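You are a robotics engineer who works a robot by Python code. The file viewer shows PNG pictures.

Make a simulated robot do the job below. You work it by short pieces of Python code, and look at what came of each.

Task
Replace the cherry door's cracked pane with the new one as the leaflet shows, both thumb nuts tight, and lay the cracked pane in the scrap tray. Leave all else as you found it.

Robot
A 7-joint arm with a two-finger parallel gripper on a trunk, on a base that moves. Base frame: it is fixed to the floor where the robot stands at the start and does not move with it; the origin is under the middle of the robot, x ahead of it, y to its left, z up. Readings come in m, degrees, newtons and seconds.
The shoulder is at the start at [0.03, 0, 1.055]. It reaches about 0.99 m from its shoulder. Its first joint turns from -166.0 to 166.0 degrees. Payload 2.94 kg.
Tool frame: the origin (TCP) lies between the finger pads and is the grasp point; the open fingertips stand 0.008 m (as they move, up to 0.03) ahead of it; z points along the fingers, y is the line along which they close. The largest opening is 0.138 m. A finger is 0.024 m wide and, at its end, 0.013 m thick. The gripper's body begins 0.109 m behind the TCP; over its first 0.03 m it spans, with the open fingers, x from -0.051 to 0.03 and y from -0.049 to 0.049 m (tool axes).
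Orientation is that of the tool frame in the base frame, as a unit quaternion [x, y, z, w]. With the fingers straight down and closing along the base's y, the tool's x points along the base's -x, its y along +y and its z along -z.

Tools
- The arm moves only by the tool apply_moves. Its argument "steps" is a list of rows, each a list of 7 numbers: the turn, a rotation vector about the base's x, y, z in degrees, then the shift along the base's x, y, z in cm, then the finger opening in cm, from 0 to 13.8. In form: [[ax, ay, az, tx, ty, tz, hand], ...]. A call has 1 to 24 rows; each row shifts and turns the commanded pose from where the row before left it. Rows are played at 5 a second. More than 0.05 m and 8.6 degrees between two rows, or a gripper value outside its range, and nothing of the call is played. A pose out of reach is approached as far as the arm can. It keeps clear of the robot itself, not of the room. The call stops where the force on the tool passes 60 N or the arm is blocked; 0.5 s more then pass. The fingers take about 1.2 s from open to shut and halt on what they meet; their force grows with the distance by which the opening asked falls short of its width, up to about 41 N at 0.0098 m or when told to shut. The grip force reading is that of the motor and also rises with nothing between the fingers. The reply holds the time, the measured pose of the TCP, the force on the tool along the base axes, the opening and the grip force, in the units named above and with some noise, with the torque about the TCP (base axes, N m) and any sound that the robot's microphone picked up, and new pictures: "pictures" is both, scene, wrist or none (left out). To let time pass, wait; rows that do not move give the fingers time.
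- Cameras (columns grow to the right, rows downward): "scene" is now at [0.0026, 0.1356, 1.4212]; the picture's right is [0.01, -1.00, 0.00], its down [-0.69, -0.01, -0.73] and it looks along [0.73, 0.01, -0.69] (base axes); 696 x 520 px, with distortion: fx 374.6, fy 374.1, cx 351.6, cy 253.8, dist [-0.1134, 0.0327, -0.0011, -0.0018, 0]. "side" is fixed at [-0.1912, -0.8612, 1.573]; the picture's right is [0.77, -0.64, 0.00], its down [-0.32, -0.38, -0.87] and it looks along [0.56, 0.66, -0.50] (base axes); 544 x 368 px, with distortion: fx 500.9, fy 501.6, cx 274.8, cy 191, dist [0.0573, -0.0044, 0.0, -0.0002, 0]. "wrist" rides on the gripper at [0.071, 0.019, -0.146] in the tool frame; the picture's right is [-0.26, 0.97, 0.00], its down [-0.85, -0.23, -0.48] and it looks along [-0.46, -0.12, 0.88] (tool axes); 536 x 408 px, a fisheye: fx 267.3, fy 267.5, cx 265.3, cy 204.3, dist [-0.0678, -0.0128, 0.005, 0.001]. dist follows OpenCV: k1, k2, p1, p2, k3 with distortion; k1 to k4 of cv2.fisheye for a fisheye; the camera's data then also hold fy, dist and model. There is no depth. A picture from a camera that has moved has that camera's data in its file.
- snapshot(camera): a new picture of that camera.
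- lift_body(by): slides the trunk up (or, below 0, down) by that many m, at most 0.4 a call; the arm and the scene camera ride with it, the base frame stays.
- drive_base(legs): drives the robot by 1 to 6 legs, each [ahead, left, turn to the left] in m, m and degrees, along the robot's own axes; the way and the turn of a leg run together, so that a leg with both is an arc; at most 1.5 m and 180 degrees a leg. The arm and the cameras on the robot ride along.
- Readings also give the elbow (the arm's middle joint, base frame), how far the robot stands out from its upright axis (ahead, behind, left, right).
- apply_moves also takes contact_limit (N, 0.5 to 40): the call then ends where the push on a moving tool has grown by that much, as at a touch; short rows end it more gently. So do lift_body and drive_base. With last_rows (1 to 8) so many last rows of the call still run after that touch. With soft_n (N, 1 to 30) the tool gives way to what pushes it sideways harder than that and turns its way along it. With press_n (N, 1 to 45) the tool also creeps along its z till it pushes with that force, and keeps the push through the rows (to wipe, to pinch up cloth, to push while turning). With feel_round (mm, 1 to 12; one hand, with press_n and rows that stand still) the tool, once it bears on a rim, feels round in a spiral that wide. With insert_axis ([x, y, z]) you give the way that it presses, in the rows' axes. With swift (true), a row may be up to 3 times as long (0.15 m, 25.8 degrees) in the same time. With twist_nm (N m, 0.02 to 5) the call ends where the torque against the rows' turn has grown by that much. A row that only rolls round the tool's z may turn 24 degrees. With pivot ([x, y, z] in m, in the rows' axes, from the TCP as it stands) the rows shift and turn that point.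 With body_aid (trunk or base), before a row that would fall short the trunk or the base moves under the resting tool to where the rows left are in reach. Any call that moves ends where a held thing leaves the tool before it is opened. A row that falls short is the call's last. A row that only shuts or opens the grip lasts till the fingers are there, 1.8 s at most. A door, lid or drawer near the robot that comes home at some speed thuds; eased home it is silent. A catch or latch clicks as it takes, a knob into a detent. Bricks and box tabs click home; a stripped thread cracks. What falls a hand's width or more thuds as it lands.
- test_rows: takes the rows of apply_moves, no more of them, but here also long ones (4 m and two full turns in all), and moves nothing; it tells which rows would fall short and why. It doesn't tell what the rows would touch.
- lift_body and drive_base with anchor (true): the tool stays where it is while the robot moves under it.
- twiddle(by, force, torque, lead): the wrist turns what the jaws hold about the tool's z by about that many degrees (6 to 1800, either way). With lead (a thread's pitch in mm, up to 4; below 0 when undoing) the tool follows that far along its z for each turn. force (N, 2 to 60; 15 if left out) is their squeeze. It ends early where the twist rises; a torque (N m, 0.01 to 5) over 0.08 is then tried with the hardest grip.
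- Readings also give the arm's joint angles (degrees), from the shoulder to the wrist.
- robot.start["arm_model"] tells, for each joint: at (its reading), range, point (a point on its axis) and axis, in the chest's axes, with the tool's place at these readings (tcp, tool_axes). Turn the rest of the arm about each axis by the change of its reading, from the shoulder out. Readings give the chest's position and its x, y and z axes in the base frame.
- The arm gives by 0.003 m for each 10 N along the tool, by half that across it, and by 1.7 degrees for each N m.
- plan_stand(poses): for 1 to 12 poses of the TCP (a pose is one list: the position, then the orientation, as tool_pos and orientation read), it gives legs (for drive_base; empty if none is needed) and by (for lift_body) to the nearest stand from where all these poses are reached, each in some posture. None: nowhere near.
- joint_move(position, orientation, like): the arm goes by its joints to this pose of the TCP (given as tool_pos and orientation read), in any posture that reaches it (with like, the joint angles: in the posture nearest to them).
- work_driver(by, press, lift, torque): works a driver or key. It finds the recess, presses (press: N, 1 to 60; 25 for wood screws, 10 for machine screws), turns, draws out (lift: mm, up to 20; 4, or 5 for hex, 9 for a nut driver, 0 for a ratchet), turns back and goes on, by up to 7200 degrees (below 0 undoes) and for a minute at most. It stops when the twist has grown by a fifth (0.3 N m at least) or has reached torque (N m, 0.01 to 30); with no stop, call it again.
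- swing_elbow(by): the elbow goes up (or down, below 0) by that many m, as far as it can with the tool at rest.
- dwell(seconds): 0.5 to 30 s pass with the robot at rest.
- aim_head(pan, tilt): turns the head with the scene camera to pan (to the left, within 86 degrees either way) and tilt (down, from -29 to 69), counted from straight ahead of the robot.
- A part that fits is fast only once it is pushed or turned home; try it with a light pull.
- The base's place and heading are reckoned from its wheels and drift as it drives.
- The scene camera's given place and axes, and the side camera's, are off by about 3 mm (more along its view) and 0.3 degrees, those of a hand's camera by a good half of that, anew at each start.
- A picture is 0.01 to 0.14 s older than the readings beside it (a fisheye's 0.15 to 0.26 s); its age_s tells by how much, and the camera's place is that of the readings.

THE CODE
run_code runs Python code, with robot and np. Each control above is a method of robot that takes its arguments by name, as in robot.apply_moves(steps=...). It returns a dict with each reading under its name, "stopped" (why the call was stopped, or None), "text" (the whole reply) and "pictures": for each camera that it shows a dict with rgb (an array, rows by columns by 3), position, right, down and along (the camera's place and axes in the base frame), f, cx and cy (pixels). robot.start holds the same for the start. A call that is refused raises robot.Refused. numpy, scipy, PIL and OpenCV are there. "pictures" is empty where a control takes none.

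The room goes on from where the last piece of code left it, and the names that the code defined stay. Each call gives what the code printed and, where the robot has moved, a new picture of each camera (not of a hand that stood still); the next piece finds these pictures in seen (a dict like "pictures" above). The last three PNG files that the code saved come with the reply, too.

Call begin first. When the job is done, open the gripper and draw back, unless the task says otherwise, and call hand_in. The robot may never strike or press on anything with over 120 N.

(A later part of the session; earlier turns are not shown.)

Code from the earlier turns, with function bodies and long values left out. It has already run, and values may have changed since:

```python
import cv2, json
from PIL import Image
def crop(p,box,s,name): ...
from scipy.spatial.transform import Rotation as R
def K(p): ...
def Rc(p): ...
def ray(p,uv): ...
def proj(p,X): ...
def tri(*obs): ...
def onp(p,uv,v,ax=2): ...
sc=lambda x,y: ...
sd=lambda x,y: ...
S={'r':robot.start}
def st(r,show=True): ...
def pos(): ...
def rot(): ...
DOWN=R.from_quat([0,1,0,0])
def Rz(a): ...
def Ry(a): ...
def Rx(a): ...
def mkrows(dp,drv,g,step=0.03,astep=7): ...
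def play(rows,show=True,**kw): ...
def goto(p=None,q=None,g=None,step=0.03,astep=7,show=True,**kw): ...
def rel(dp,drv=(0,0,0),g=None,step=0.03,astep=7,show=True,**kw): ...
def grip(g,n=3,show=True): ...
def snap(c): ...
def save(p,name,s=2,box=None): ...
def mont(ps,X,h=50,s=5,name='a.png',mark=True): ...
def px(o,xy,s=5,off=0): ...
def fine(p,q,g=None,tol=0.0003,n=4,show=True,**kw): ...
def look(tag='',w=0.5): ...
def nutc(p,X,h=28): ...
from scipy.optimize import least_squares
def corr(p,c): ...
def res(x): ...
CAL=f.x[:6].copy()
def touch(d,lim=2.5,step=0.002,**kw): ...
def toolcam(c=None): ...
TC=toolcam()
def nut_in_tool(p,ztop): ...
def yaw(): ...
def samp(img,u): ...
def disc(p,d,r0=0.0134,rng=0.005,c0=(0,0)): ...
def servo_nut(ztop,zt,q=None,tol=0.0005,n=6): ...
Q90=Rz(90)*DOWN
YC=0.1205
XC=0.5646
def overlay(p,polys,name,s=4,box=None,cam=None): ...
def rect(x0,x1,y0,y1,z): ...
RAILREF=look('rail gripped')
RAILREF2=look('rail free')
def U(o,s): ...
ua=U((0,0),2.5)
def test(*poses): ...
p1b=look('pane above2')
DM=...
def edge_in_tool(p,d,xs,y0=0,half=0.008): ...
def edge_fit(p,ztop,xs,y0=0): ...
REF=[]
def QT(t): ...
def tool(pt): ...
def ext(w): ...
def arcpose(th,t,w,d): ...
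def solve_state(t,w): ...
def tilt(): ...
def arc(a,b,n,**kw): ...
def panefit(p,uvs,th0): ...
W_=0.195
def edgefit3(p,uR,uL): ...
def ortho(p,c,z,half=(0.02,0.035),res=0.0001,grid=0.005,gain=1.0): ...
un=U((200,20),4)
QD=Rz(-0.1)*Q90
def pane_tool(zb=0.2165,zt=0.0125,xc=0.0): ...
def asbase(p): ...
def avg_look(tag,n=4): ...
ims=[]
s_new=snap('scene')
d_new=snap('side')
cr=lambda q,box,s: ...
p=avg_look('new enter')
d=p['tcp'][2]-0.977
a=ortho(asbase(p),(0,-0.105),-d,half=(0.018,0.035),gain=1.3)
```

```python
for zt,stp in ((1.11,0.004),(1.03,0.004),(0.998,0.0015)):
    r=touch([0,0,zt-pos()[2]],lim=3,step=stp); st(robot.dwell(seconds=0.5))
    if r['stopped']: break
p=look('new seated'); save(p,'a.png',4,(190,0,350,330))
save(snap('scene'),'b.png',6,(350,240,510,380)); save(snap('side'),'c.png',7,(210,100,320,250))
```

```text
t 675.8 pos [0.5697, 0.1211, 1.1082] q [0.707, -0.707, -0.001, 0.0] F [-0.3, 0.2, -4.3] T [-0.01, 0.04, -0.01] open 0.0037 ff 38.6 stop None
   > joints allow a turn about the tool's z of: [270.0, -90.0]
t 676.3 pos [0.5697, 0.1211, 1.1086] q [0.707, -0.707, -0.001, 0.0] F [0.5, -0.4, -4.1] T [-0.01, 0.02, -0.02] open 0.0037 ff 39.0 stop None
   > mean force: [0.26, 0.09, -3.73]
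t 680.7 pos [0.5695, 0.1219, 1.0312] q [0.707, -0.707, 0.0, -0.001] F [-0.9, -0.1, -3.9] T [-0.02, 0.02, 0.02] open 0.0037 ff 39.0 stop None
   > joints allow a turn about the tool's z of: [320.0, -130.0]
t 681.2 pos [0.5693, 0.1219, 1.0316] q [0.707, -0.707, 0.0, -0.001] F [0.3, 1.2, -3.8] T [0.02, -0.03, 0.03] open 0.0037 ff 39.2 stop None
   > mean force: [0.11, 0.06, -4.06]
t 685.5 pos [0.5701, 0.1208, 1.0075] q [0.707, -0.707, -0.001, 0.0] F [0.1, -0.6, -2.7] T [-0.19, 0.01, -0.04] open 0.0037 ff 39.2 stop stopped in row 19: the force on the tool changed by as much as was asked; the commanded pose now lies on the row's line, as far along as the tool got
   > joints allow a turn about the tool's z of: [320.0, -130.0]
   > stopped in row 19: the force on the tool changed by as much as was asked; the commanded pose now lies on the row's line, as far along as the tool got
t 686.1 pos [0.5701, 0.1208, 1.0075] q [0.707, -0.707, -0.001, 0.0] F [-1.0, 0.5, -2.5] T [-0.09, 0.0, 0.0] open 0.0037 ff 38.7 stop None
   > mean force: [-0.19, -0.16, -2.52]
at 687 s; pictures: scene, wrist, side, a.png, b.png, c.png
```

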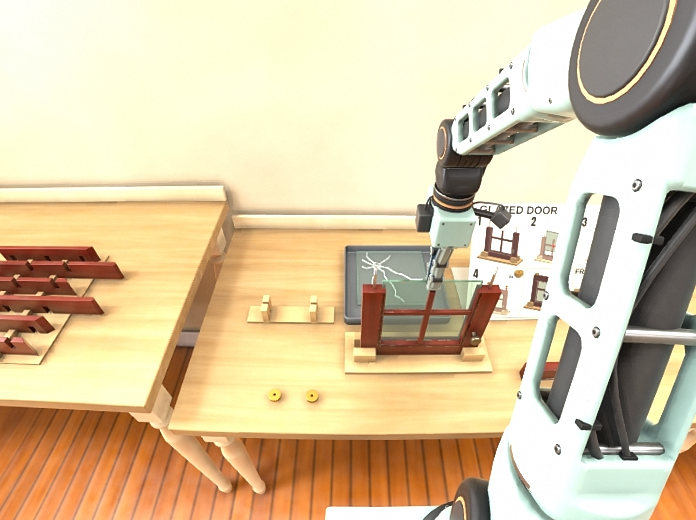

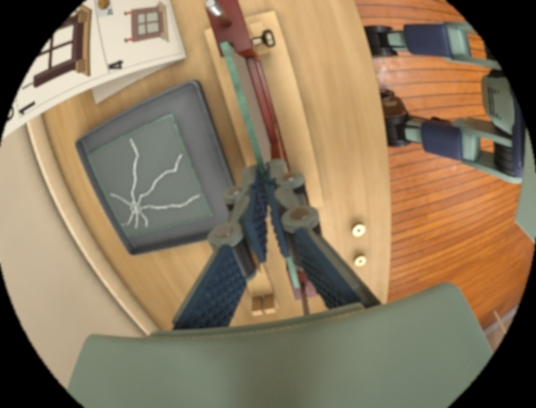

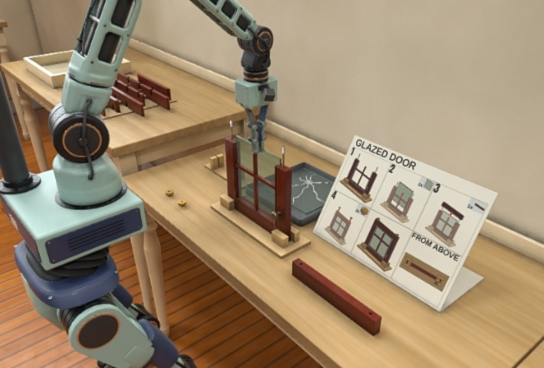

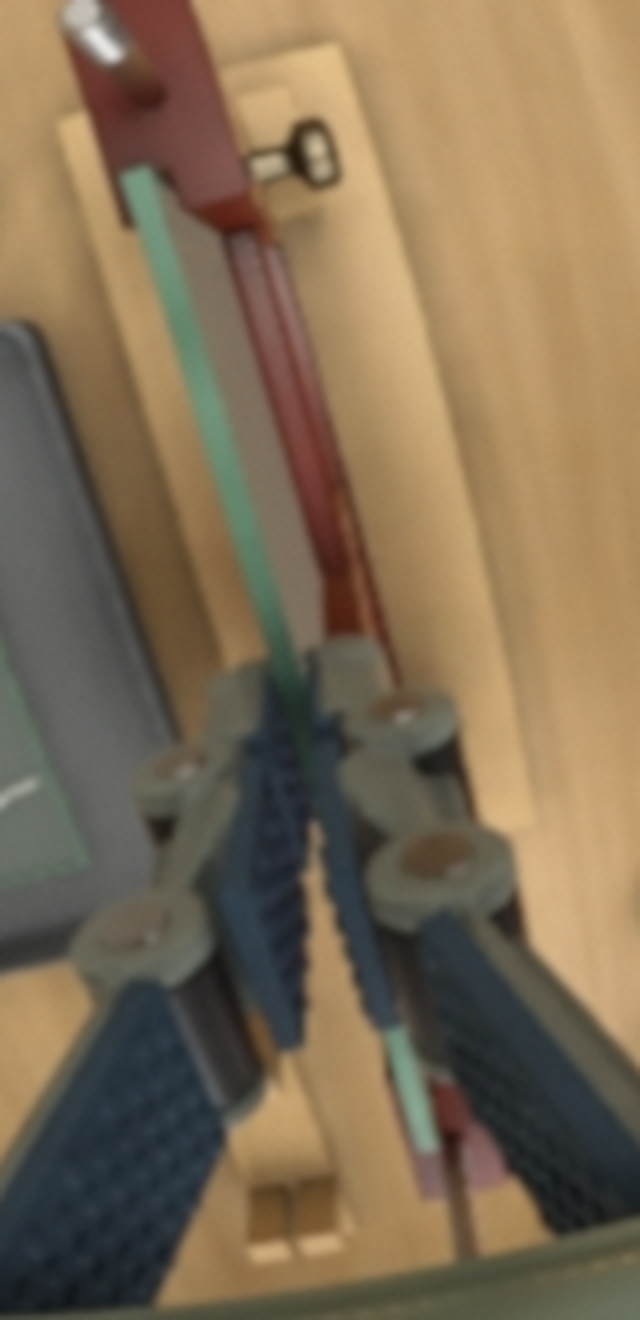

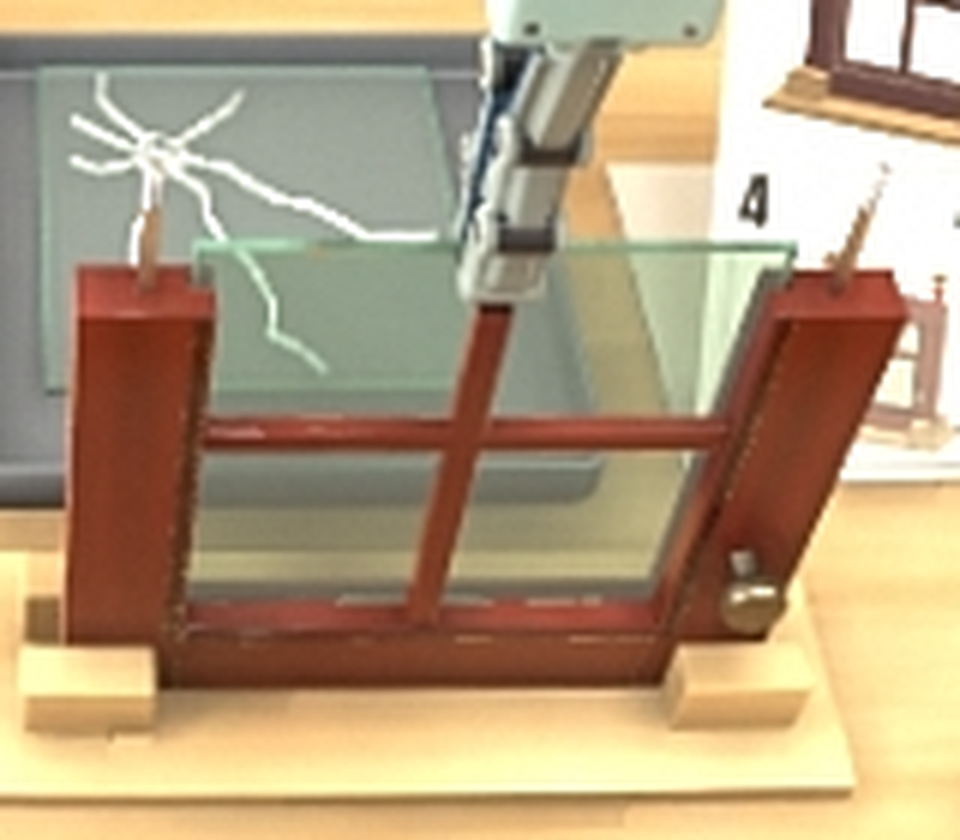

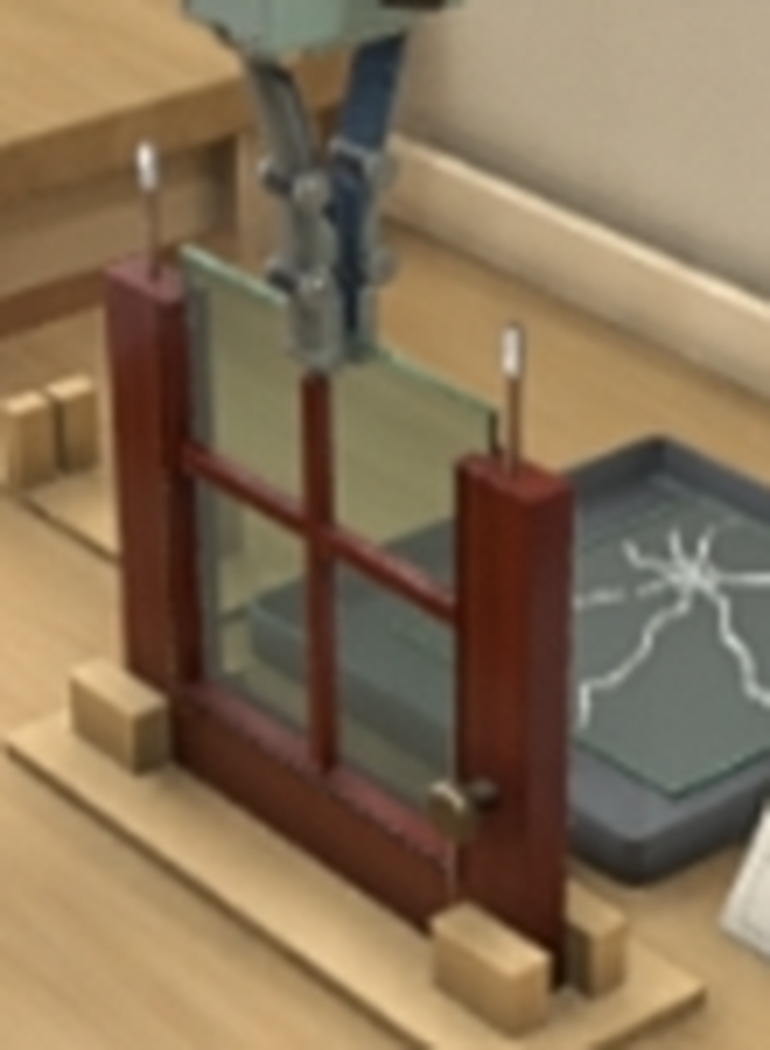

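```python
grip(1.1,2); rel([0,0,0.03],step=0.006,show=False)
goto([XC,YC,1.05],Q90,g=8,show=False); p=look('new in')
a=overlay(p1b,DM,'a.png',4,(190,0,330,320),corr(p1b,CAL)); b=overlay(p,DM,'a.png',4,(190,0,330,320),corr(p,CAL)); Image.fromarray(np.hstack([a,b])).save('a.png')
goto([XC,YC,1.12],Q90,g=4.5,show=False); goto([0.50,-0.25,1.10],Q90,show=False); goto([0.5004,-0.2516,0.85],Q90)
p=look('rail hover'); save(p,'b.png',3,(150,0,390,340)); print(S['r']['joint angles'])
```

```text
t 687.6 pos [0.5703, 0.1209, 1.0076] q [0.707, -0.707, 0.0, -0.001] F [0.3, -1.2, 0.4] T [-0.05, 0.0, 0.0] open 0.0108 ff 0.1 stop None
   > mean force: [0.03, 0.08, -1.12]
   > joints allow a turn about the tool's z of: [320.0, -130.0]
t 697.3 pos [0.5, -0.2505, 0.8513] q [-0.705, 0.709, 0.0, 0.003] F [0.5, -0.3, 0.2] T [-0.01, 0.02, -0.04] open 0.0444 ff 0.3 stop None
   > joints allow a turn about the tool's z of: [350.0, -80.0]
[47.2, 48.6, 2.0, 91.2, -2.1, 40.1, -134.5]
at 698 s; pictures: scene, wrist, side, a.png, b.png
```

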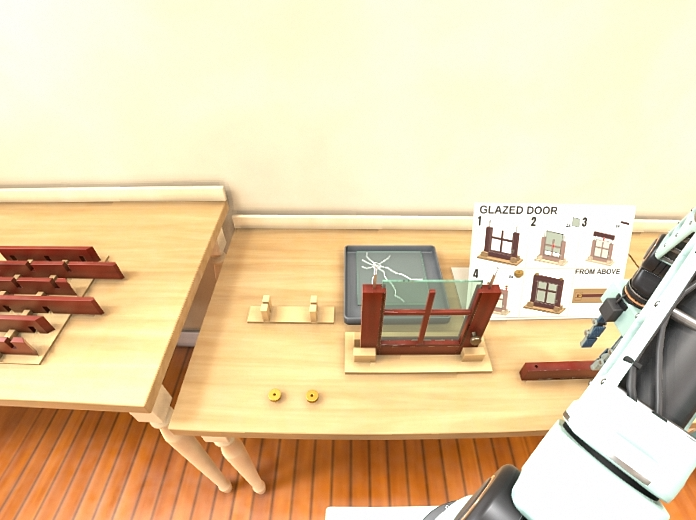

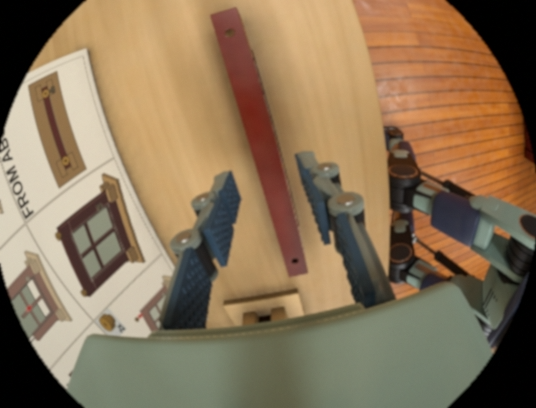

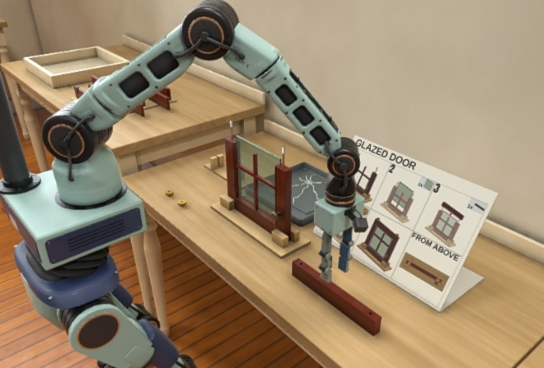

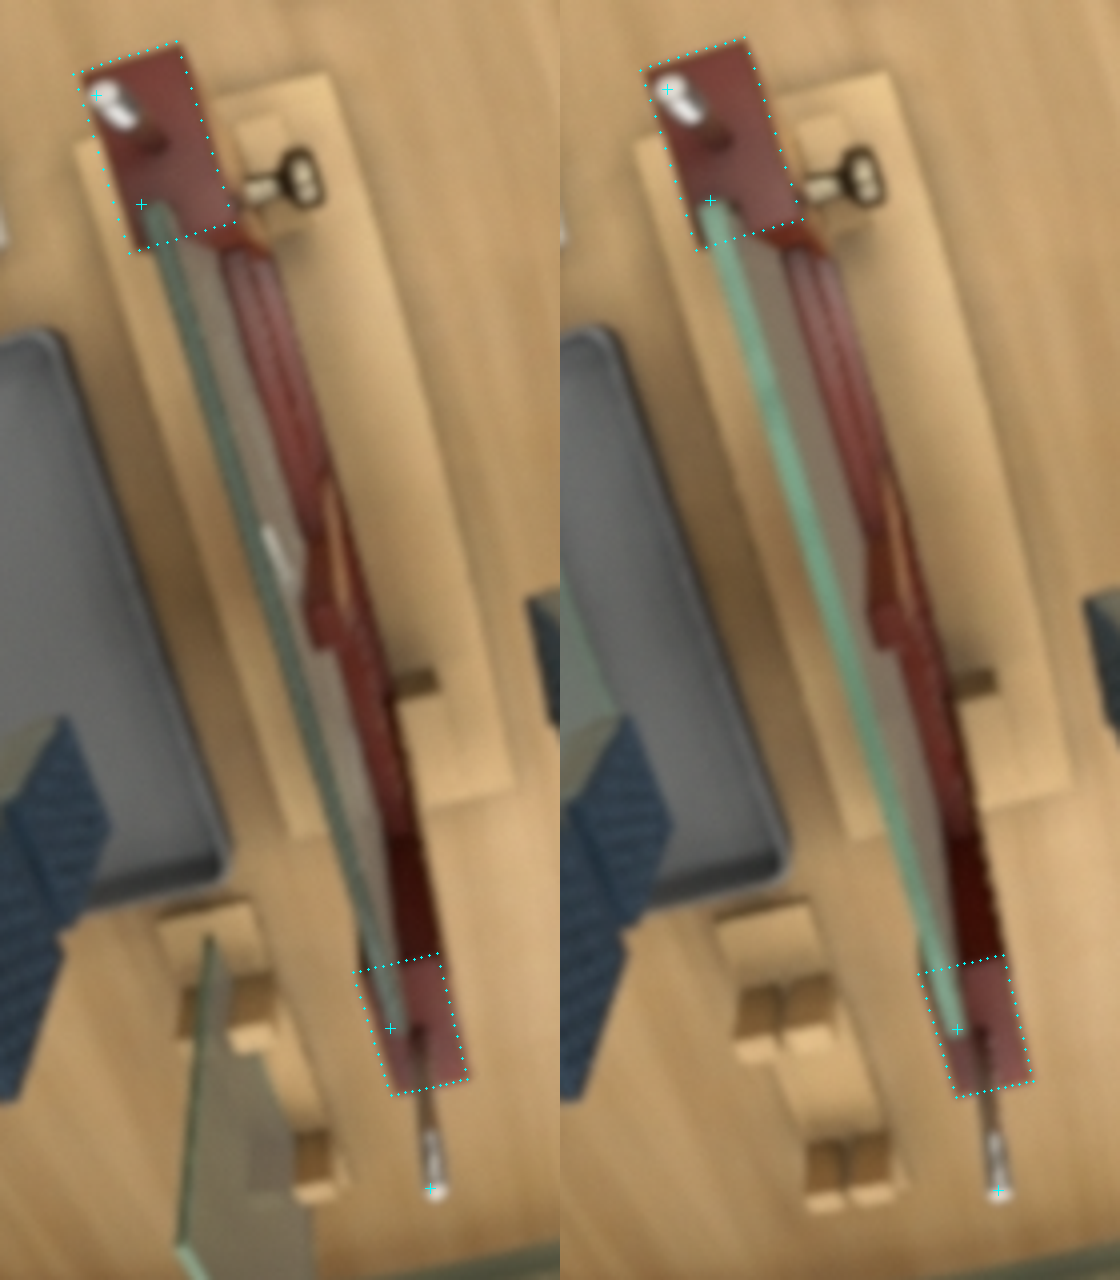

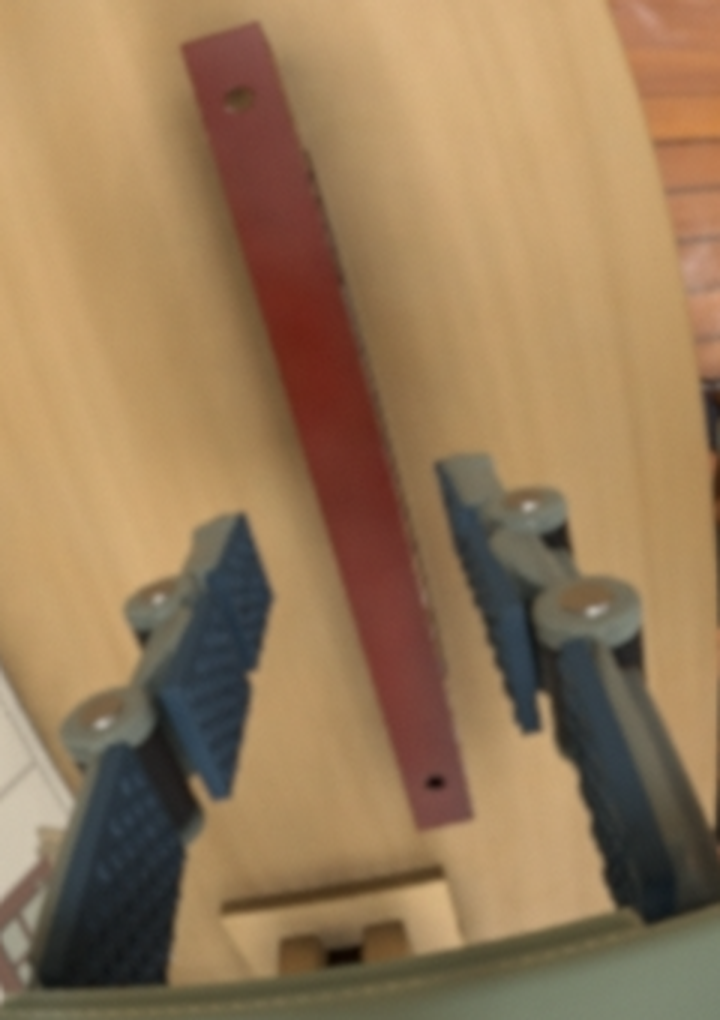

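```python
uh=U((150,0),3); d=p['tcp'][2]-0.785
hR,hL=onp(TC,uh(239,98),d),onp(TC,uh(435,782),d); print(hR,hL,np.linalg.norm(hR-hL))
mid=(hR+hL)/2; ang=np.degrees(np.arctan2(hR[1]-hL[1],hR[0]-hL[0])); print(mid,ang)
dp=rot().apply([mid[0],mid[1]+0.0003,0]); dp[2]=0.784-pos()[2]
rel(dp,(Rz(yaw()-ang)*DOWN*rot().inv()).as_rotvec(degrees=True),g=4.0,step=0.01)
grip(2.6,2,show=False); grip(1.8,2); grip(0.8,3)
r=touch([0,0,0.02],lim=6,step=0.004); st(robot.dwell(seconds=0.5))
p=avg_look('rail regrip')
Image.fromarray(np.hstack([cr(q,(180,0,330,330),3) for q in (p,RAILREF2,RAILREF)])).save('a.png')
```

```text
[0.1133 0.0003 0.0665] [-0.1134 -0.0008  0.0665] 0.22670266870947947
[-5.00e-05 -2.50e-04  6.65e-02] 0.2780099816762343
t 700.1 pos [0.4987, -0.2501, 0.7828] q [-0.705, 0.709, 0.0, 0.001] F [0.2, 1.0, 0.3] T [0.03, 0.04, 0.02] open 0.0406 ff 0.1 stop None
   > joints allow a turn about the tool's z of: [350.0, -80.0]
t 701.6 pos [0.4988, -0.2497, 0.7831] q [-0.705, 0.709, 0.0, 0.001] F [0.1, 1.0, 1.3] T [0.02, 0.04, 0.0] open 0.0219 ff 17.4 stop None
   > mean force: [0.28, -0.06, -0.09]
   > joints allow a turn about the tool's z of: [350.0, -80.0]
t 702.6 pos [0.4987, -0.2497, 0.7831] q [-0.705, 0.709, 0.0, 0.001] F [-0.2, 0.2, -0.5] T [-0.12, 0.0, 0.03] open 0.0219 ff 39.1 stop None
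   > mean force: [0.39, -0.07, 0.5]
   > joints allow a turn about the tool's z of: [350.0, -80.0]
t 704.0 pos [0.4995, -0.2513, 0.8031] q [-0.705, 0.709, 0.0, 0.001] F [-0.6, -0.6, -1.5] T [-0.02, 0.04, 0.02] open 0.0219 ff 39.6 stop None
   > joints allow a turn about the tool's z of: [350.0, -80.0]
t 704.5 pos [0.4995, -0.2513, 0.8029] q [-0.705, 0.709, 0.0, 0.001] F [0.2, 0.4, -2.2] T [0.0, -0.01, -0.03] open 0.0219 ff 39.3 stop None
   > mean force: [-0.27, 0.23, -1.23]
at 706 s; pictures: scene, wrist, side, a.png
```

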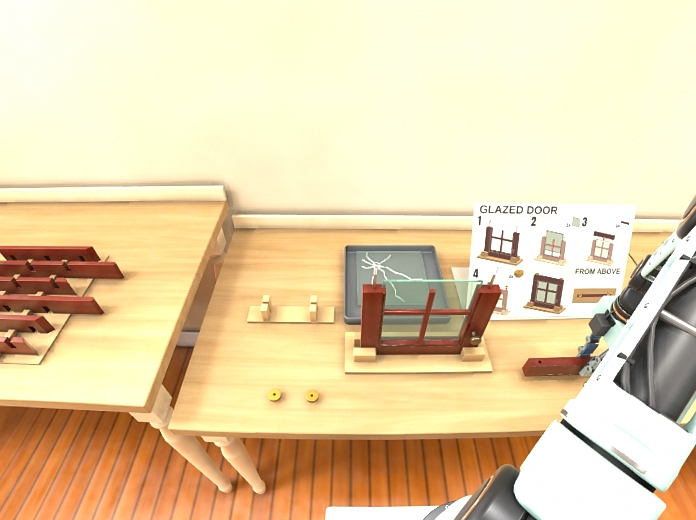

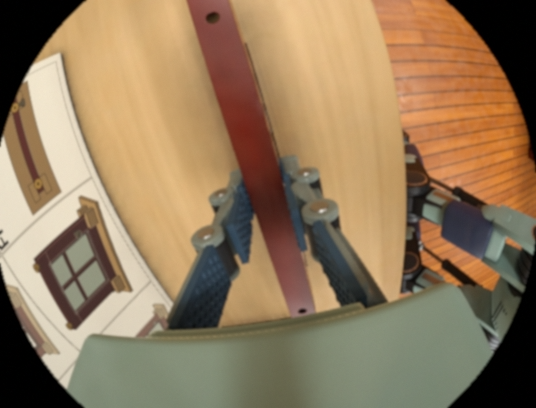

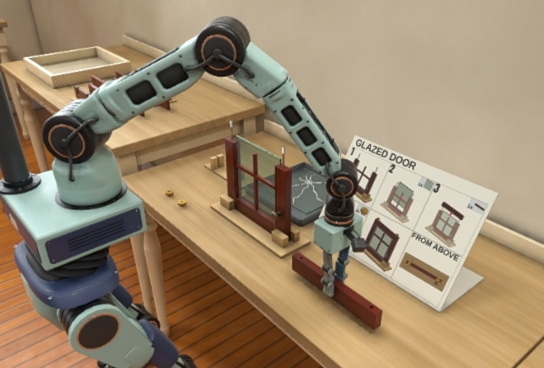

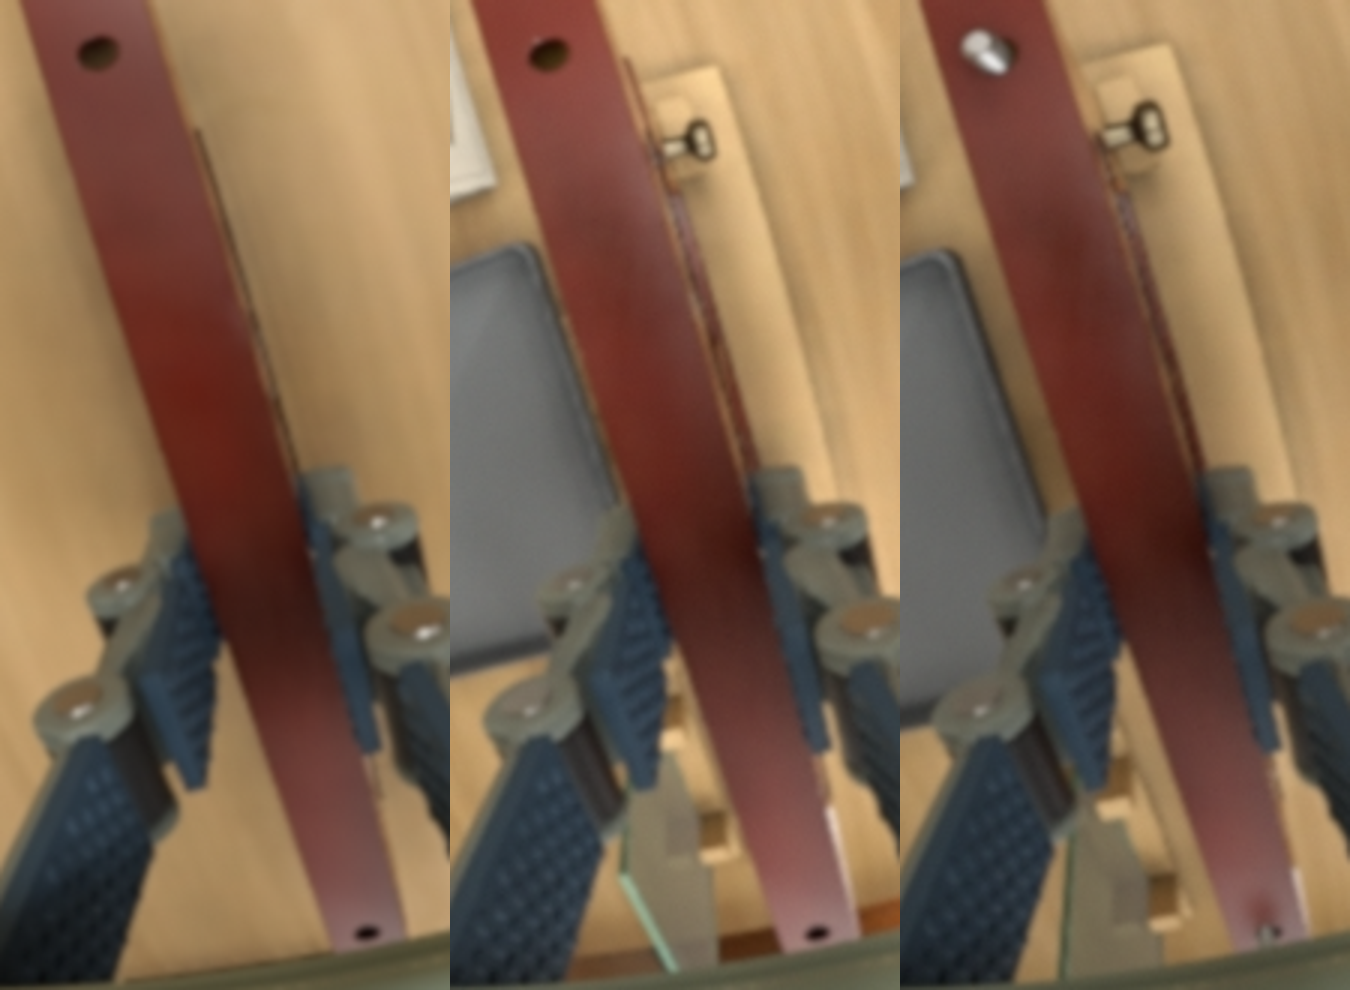

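```python
QR=Rz(-0.1)*Q90
goto([0.50,-0.25,1.11],QR,step=0.025,show=False); goto([0.52,0.1208,1.12],QR,step=0.025,show=False)
goto([XC-0.032,0.1208,1.086],QR,step=0.008); print(S['r']['joint angles'],yaw(),tilt())
pA=avg_look('rail viewA'); save(pA,'a.png',2.5)
dS=pA['tcp'][2]-1.035
Image.fromarray(np.hstack([ortho(asbase(pA),(0.028,0.1125),-dS,half=(0.02,0.03),gain=1.2)[:400,:600],ortho(asbase(pA),(0.028,-0.1125),-dS,half=(0.02,0.03),gain=1.2)[:400,:600]])).save('b.png')
```

```text
t 713.4 pos [0.5316, 0.1213, 1.0843] q [-0.704, 0.71, -0.001, 0.0] F [-0.8, -0.4, -1.7] T [-0.02, -0.03, 0.02] open 0.0219 ff 39.4 stop None
   > joints allow a turn about the tool's z of: [270.0, -90.0]
[18.1, 9.9, 17.0, 111.0, -3.5, 59.5, -89.1] 89.51370136917421 0.08069540240368775
at 714 s; pictures: scene, wrist, side, a.png, b.png
```

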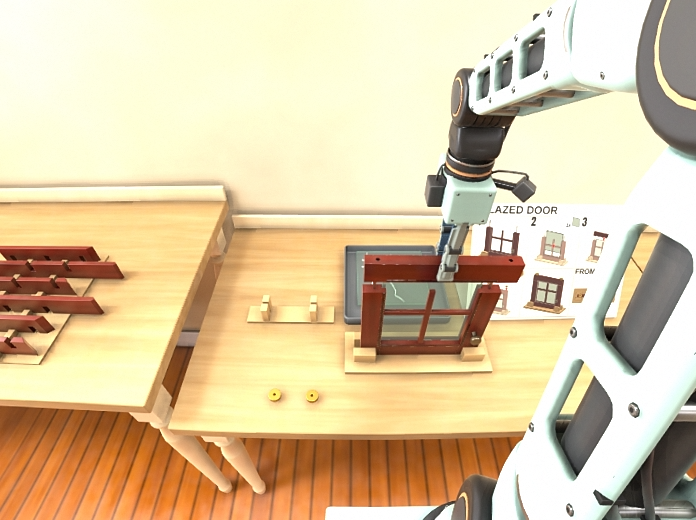

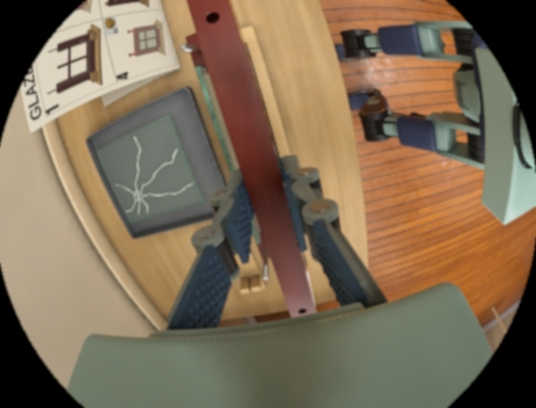

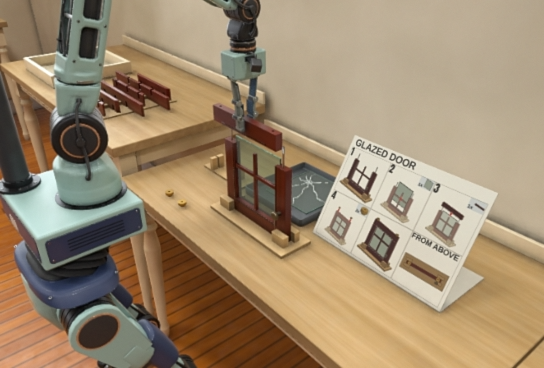

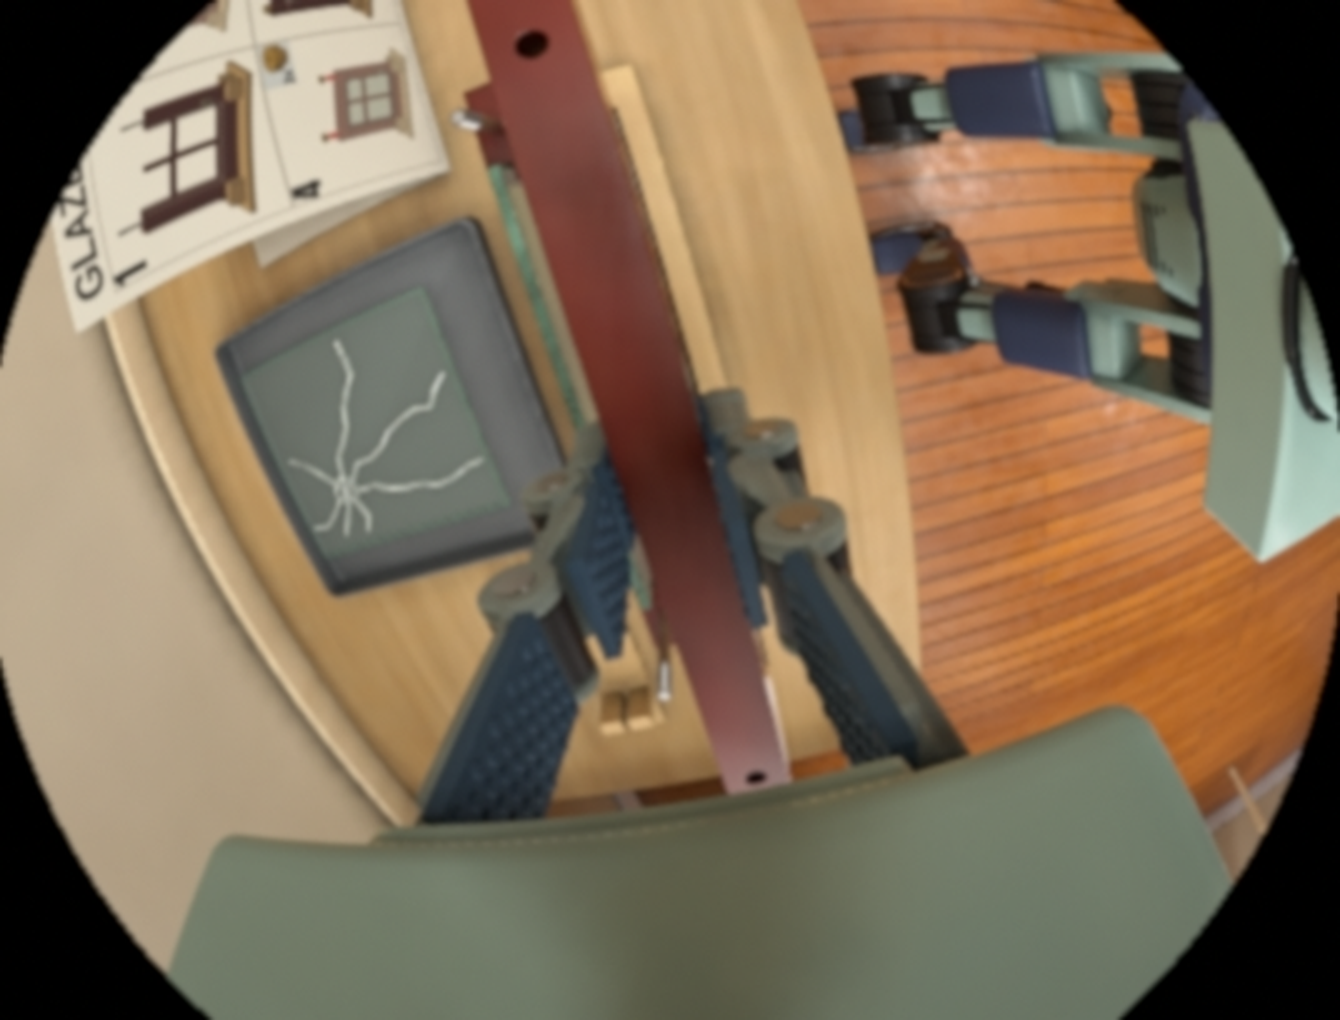

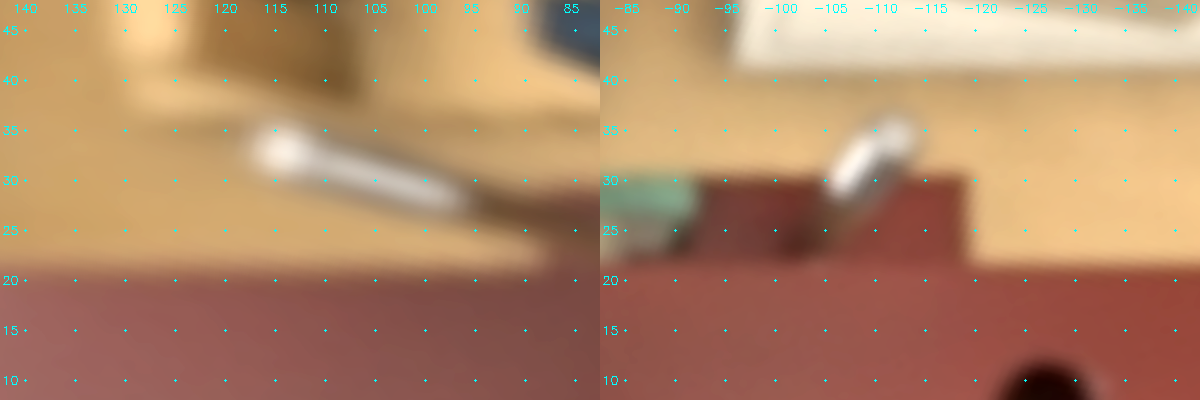

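```python
def darkc(p,u0,h=9):
    x0,y0=int(round(u0[0]))-h,int(round(u0[1]))-h; g=p['rgb'][max(y0,0):y0+2*h+1,x0:x0+2*h+1,0].astype(float); y0=max(y0,0)
    w=np.clip(np.median(g)*0.8-g,0,None); yy,xx=np.mgrid[:g.shape[0],:g.shape[1]]; return np.array([x0+(w*xx).sum()/w.sum(),y0+(w*yy).sum()/w.sum()])
uR,uL=darkc(pA,ua(532,44)),darkc(pA,ua(756,777),5)
for d in (-0.004,-0.002,0.0): 
    hR,hL=onp(TC,uR,d),onp(TC,uL,d); print(d,hR,hL,np.linalg.norm(hR-hL))
# frame A: nominal Q90 tool at the origin
CA=asbase(pA); zA=pA['tcp'][2]
SL=np.array([0.0329,0.1134,1.036-zA]); SR=np.array([0.0341,-0.1116,1.036-zA])
mask=np.zeros((408,536),np.uint8); lab=np.zeros((408,536),np.uint8)
def poly(pts,k): cv2.fillPoly(lab,[(np.array(pts)/2.5).astype(np.int32)],k)
poly([(110,170),(240,30),(390,15),(435,160),(240,230),(100,300)],1)   # leaflet
poly([(255,370),(420,295),(495,500),(330,545)],2)                     # cracked pane
poly([(945,400),(1150,430),(1190,560),(1150,680),(960,680)],3)        # floor
poly([(830,10),(1080,10),(1080,40),(835,60)],3); poly([(880,160),(1100,160),(1100,270),(990,270),(970,215),(885,215)],3)
gray=lambda p:cv2.cvtColor(p['rgb'],cv2.COLOR_RGB2GRAY)
def norm(p):
    g=gray(p).astype(np.float32); return np.clip(g/(cv2.GaussianBlur(g,(0,0),8)+5)*140,0,255).astype(np.uint8)
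off=pA['tcp']
F0=[];X0=[]
for k,n in ((1,50),(2,14),(3,40)):
    pts=cv2.goodFeaturesToTrack(norm(pA),n,0.03,5,mask=(lab==k).astype(np.uint8))[:,0]
    for u in pts:
        o,d=ray(CA,u); o=o+off
        if k==1: nrm=np.array([1.006-0.742,0,-(0.8126-0.659)]); t=(np.array([0.659,0,0.742])-o)@nrm/(d@nrm)
        else: t=((0.748 if k==2 else 0.0)-o[2])/d[2]
        F0.append(u); X0.append(o+d*t-off)
F0=np.array(F0,np.float32); X0=np.array(X0)
def camat(x):
    q=dict(TC); Rr=R.from_rotvec(x[3:])*Q90; q['position']=x[:3]+Rr.apply(TC['position']); q['right'],q['down'],q['along']=(Rr.as_matrix()@Rc(TC)).T; return q
def track(p):
    x=np.r_[p['tcp']-off,(pA['q'].inv()*p['q']).as_rotvec()*0]
    g=proj(camat(x),X0).astype(np.float32)
    u,ok,_=cv2.calcOpticalFlowPyrLK(norm(pA),norm(p),F0,g.copy(),winSize=(11,11),maxLevel=1,flags=cv2.OPTFLOW_USE_INITIAL_FLOW); ok=(ok[:,0]==1)&(np.linalg.norm(u-g,axis=1)<5)
    f=least_squares(lambda x:(proj(camat(x),X0[ok])-u[ok]).ravel(),x,loss='soft_l1',f_scale=0.15,x_scale=0.001)
    x=f.x; Rr=R.from_rotvec(x[3:])*Q90
    hr=x[:3]+Rr.apply([*HR,0.043]); hl=x[:3]+Rr.apply([*HL,0.043])
    print('  n',ok.sum(),'med res',np.median(np.abs(f.fun)).round(2),'pos',(x[:3]*1000).round(1),'rot',np.degrees(x[3:]).round(2),'| stud-hole R',((SR-hr)*1000).round(1),'L',((SL-hl)*1000).round(1))
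    return SR-hr,SL-hl
HR=onp(TC,uR,-0.002)[:2]; HL=onp(TC,uL,-0.002)[:2]
eR,eL=track(pA)
def align(eR,eL,k=1.0,dz=0):
    m=(eR+eL)/2; a=np.degrees((eR[0]-eL[0])/0.225)
    return rel([k*m[0],k*m[1],dz],[0,0,k*a],step=0.004,show=False)
align(eR,eL); p=avg_look('rail over',3); print(pos(),yaw()); eR,eL=track(p)
Image.fromarray(np.hstack([cr(q,(100,0,330,180),3) for q in (p,RAILREF2)])).save('a.png')
Image.fromarray(cr(snap('scene'),(350,240,530,305),8)).save('b.png'); Image.fromarray(cr(snap('side'),(215,95,300,175),11)).save('c.png')
```

```text
-0.004 [ 1.114e-01 -1.000e-04 -4.000e-03] [-0.1113  0.0003 -0.004 ] 0.2227003592273708
-0.002 [ 0.112  -0.0003 -0.002 ] [-1.139e-01  1.000e-04 -2.000e-03] 0.22590035413872195
0.0 [ 0.1126 -0.0006  0.    ] [-0.1164 -0.0002  0.    ] 0.2290003493447117
  n 104 med res 0.0 pos [0. 0. 0.] rot [0. 0. 0.] | stud-hole R [33.8  0.4 -5.7] L [33.  -0.5 -5.7]
[0.5651 0.122  1.0861] 89.99982806004783
  n 102 med res 0.1 pos [34.   0.2  0.3] rot [0.03 0.06 0.48] | stud-hole R [-1.1  0.1 -5.9] L [-0.  -0.7 -6. ]
at 718 s; pictures: scene, wrist, side, a.png, b.png, c.png
```

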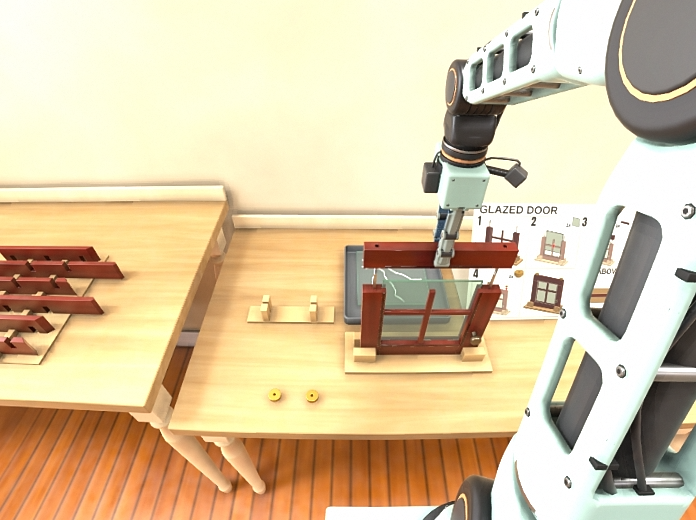

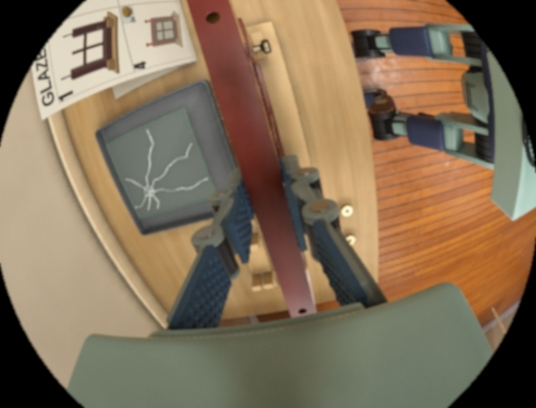

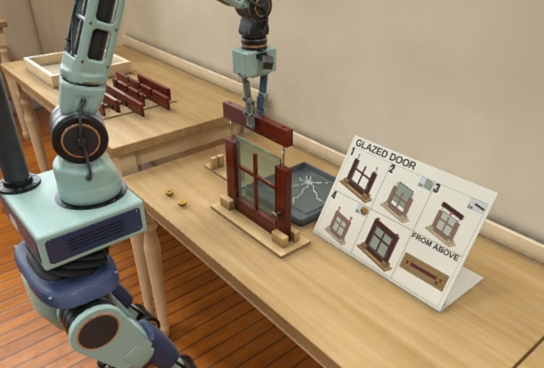

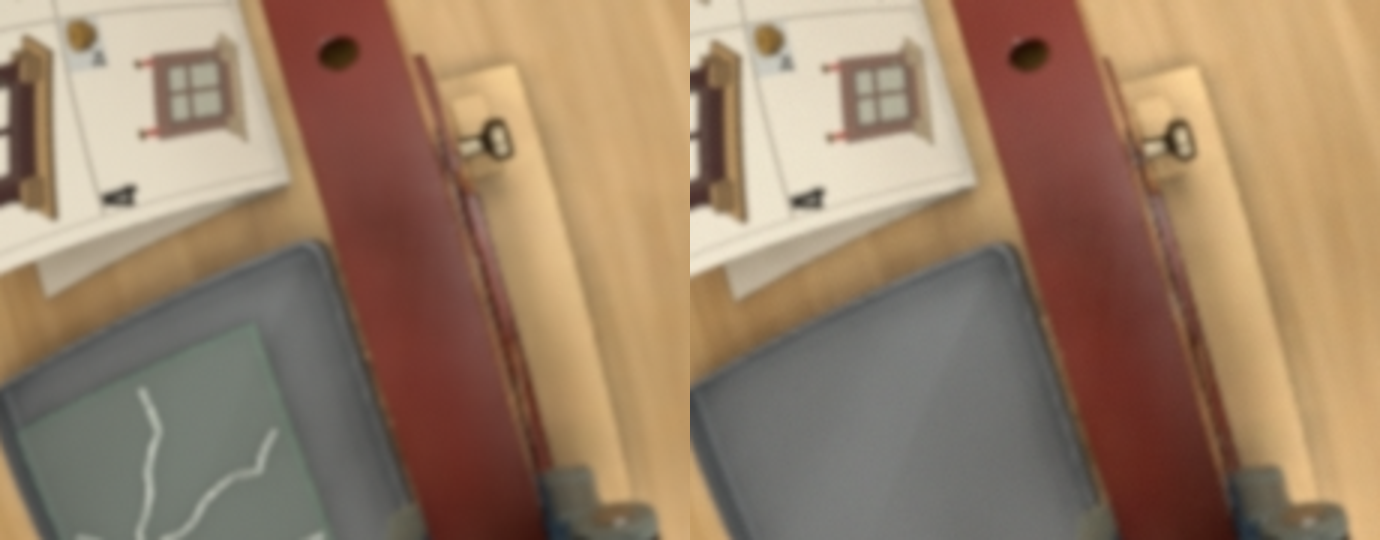

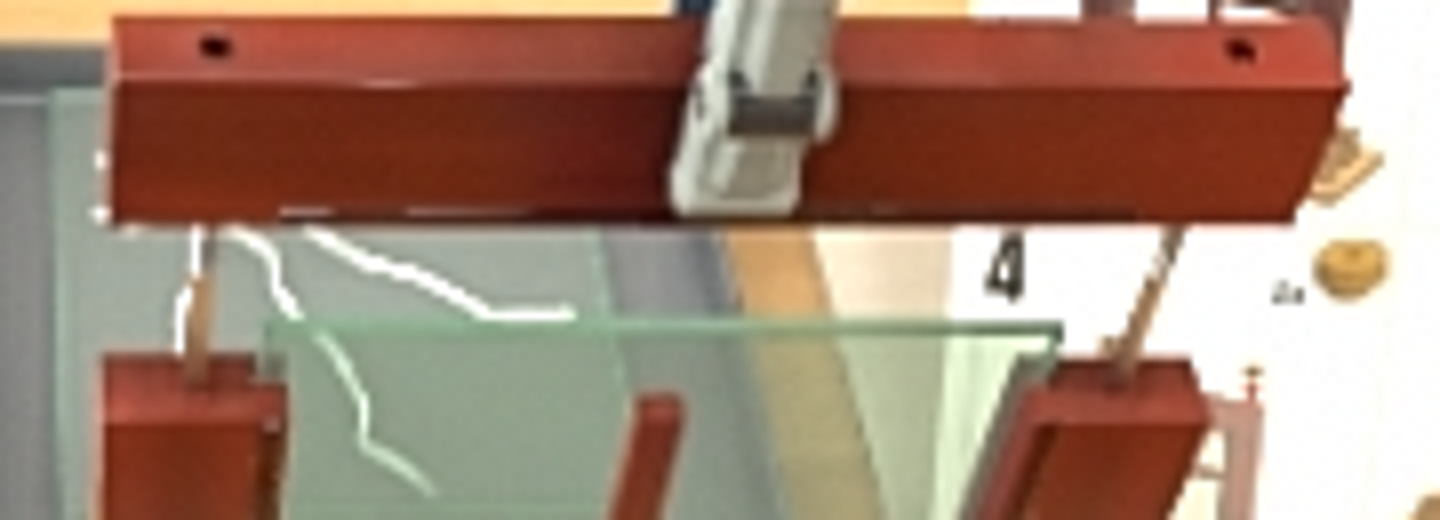

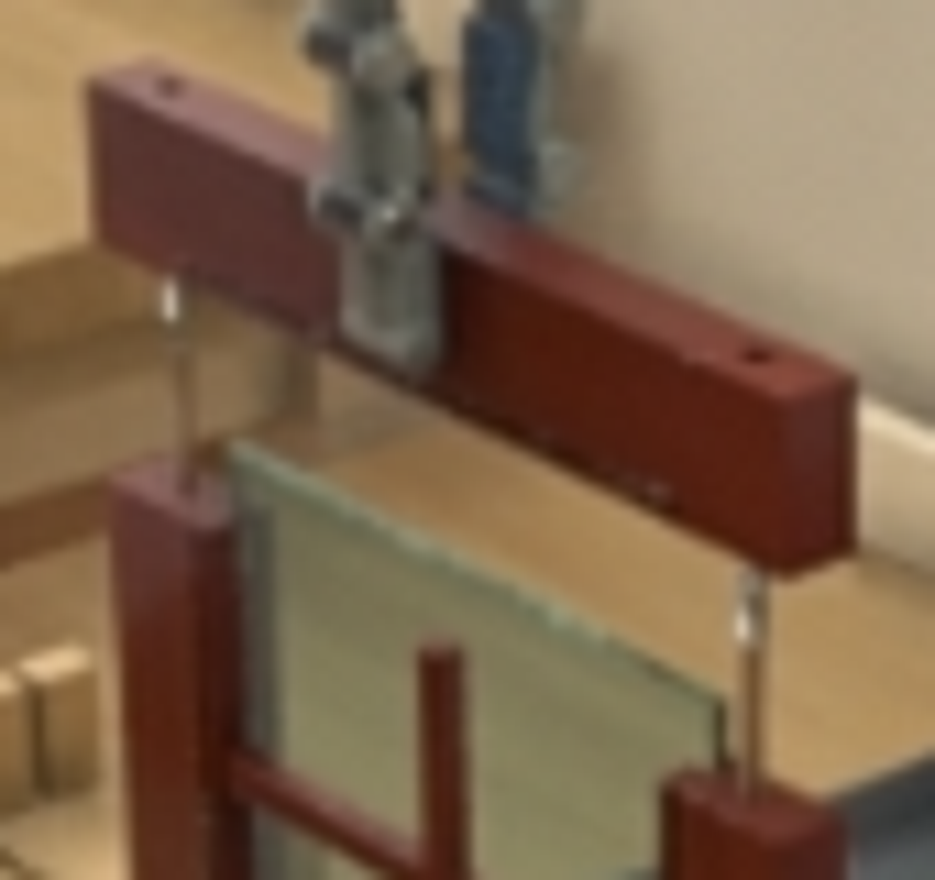

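```python
print('ref exit'); track(RAILREF2); print('ref seated'); track(RAILREF)
for i in range(6):
    if max(np.abs(eR[:2]).max(),np.abs(eL[:2]).max())<0.00055 and abs((eR+eL)[1]/2)<0.0003 and abs((eR+eL)[0]/2)<0.0003: break
    align(eR,eL,0.9,dz=np.clip(eR[2]+0.004,-0.002,0.002)); p=avg_look('rail over',2); print(pos(),yaw()); eR,eL=track(p)
```

```text
ref exit
  n 66 med res 0.1 pos [33.3  1.6  6.1] rot [-0.03  0.5   0.07] | stud-hole R [  0.7  -1.2 -11.9] L [  0.2  -2.1 -11.8]
ref seated
  n 66 med res 0.22 pos [ 32.5  -0.5 -64.4] rot [0.03 0.4  0.17] | stud-hole R [ 1.3  0.9 58.7] L [ 1.2 -0.  58.6]
[0.5646 0.1199 1.0837] 89.51352943920455
  n 102 med res 0.1 pos [33.1 -0.4 -1.8] rot [-0.01  0.05 -0.07] | stud-hole R [ 0.9  0.8 -4. ] L [-0.2 -0.1 -3.9]
[0.5658 0.1207 1.0823] 89.99994268691194
  n 103 med res 0.11 pos [33.3  0.5 -1.3] rot [-0.    0.06  0.44] | stud-hole R [-0.3 -0.1 -4.4] L [ 0.7 -1.  -4.4]
[0.565  0.1196 1.0832] 89.51375965191131
  n 103 med res 0.1 pos [33.4 -0.4 -1.8] rot [-0.01  0.07 -0.08] | stud-hole R [ 0.6  0.8 -4. ] L [-0.5 -0.1 -3.9]
[0.5651 0.1196 1.0832] 90.16202399221869
  n 103 med res 0.12 pos [33.5 -0.4 -1.8] rot [-0.01  0.07  0.44] | stud-hole R [-0.5  0.8 -4. ] L [ 0.5 -0.1 -3.9]
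[0.5651 0.1196 1.0832] 90.16202399221869
  n 104 med res 0.11 pos [33.4 -0.4 -1.7] rot [-0.02  0.07  0.43] | stud-hole R [-0.4  0.8 -4. ] L [ 0.5 -0.1 -3.9]
[0.5648 0.1214 1.0829] 89.51370136917421
  n 103 med res 0.11 pos [33.9  0.6 -2. ] rot [-0.03  0.1  -0.1 ] | stud-hole R [ 0.2 -0.2 -3.7] L [-1.  -1.1 -3.6]
at 727 s; pictures: scene, wrist, side
```

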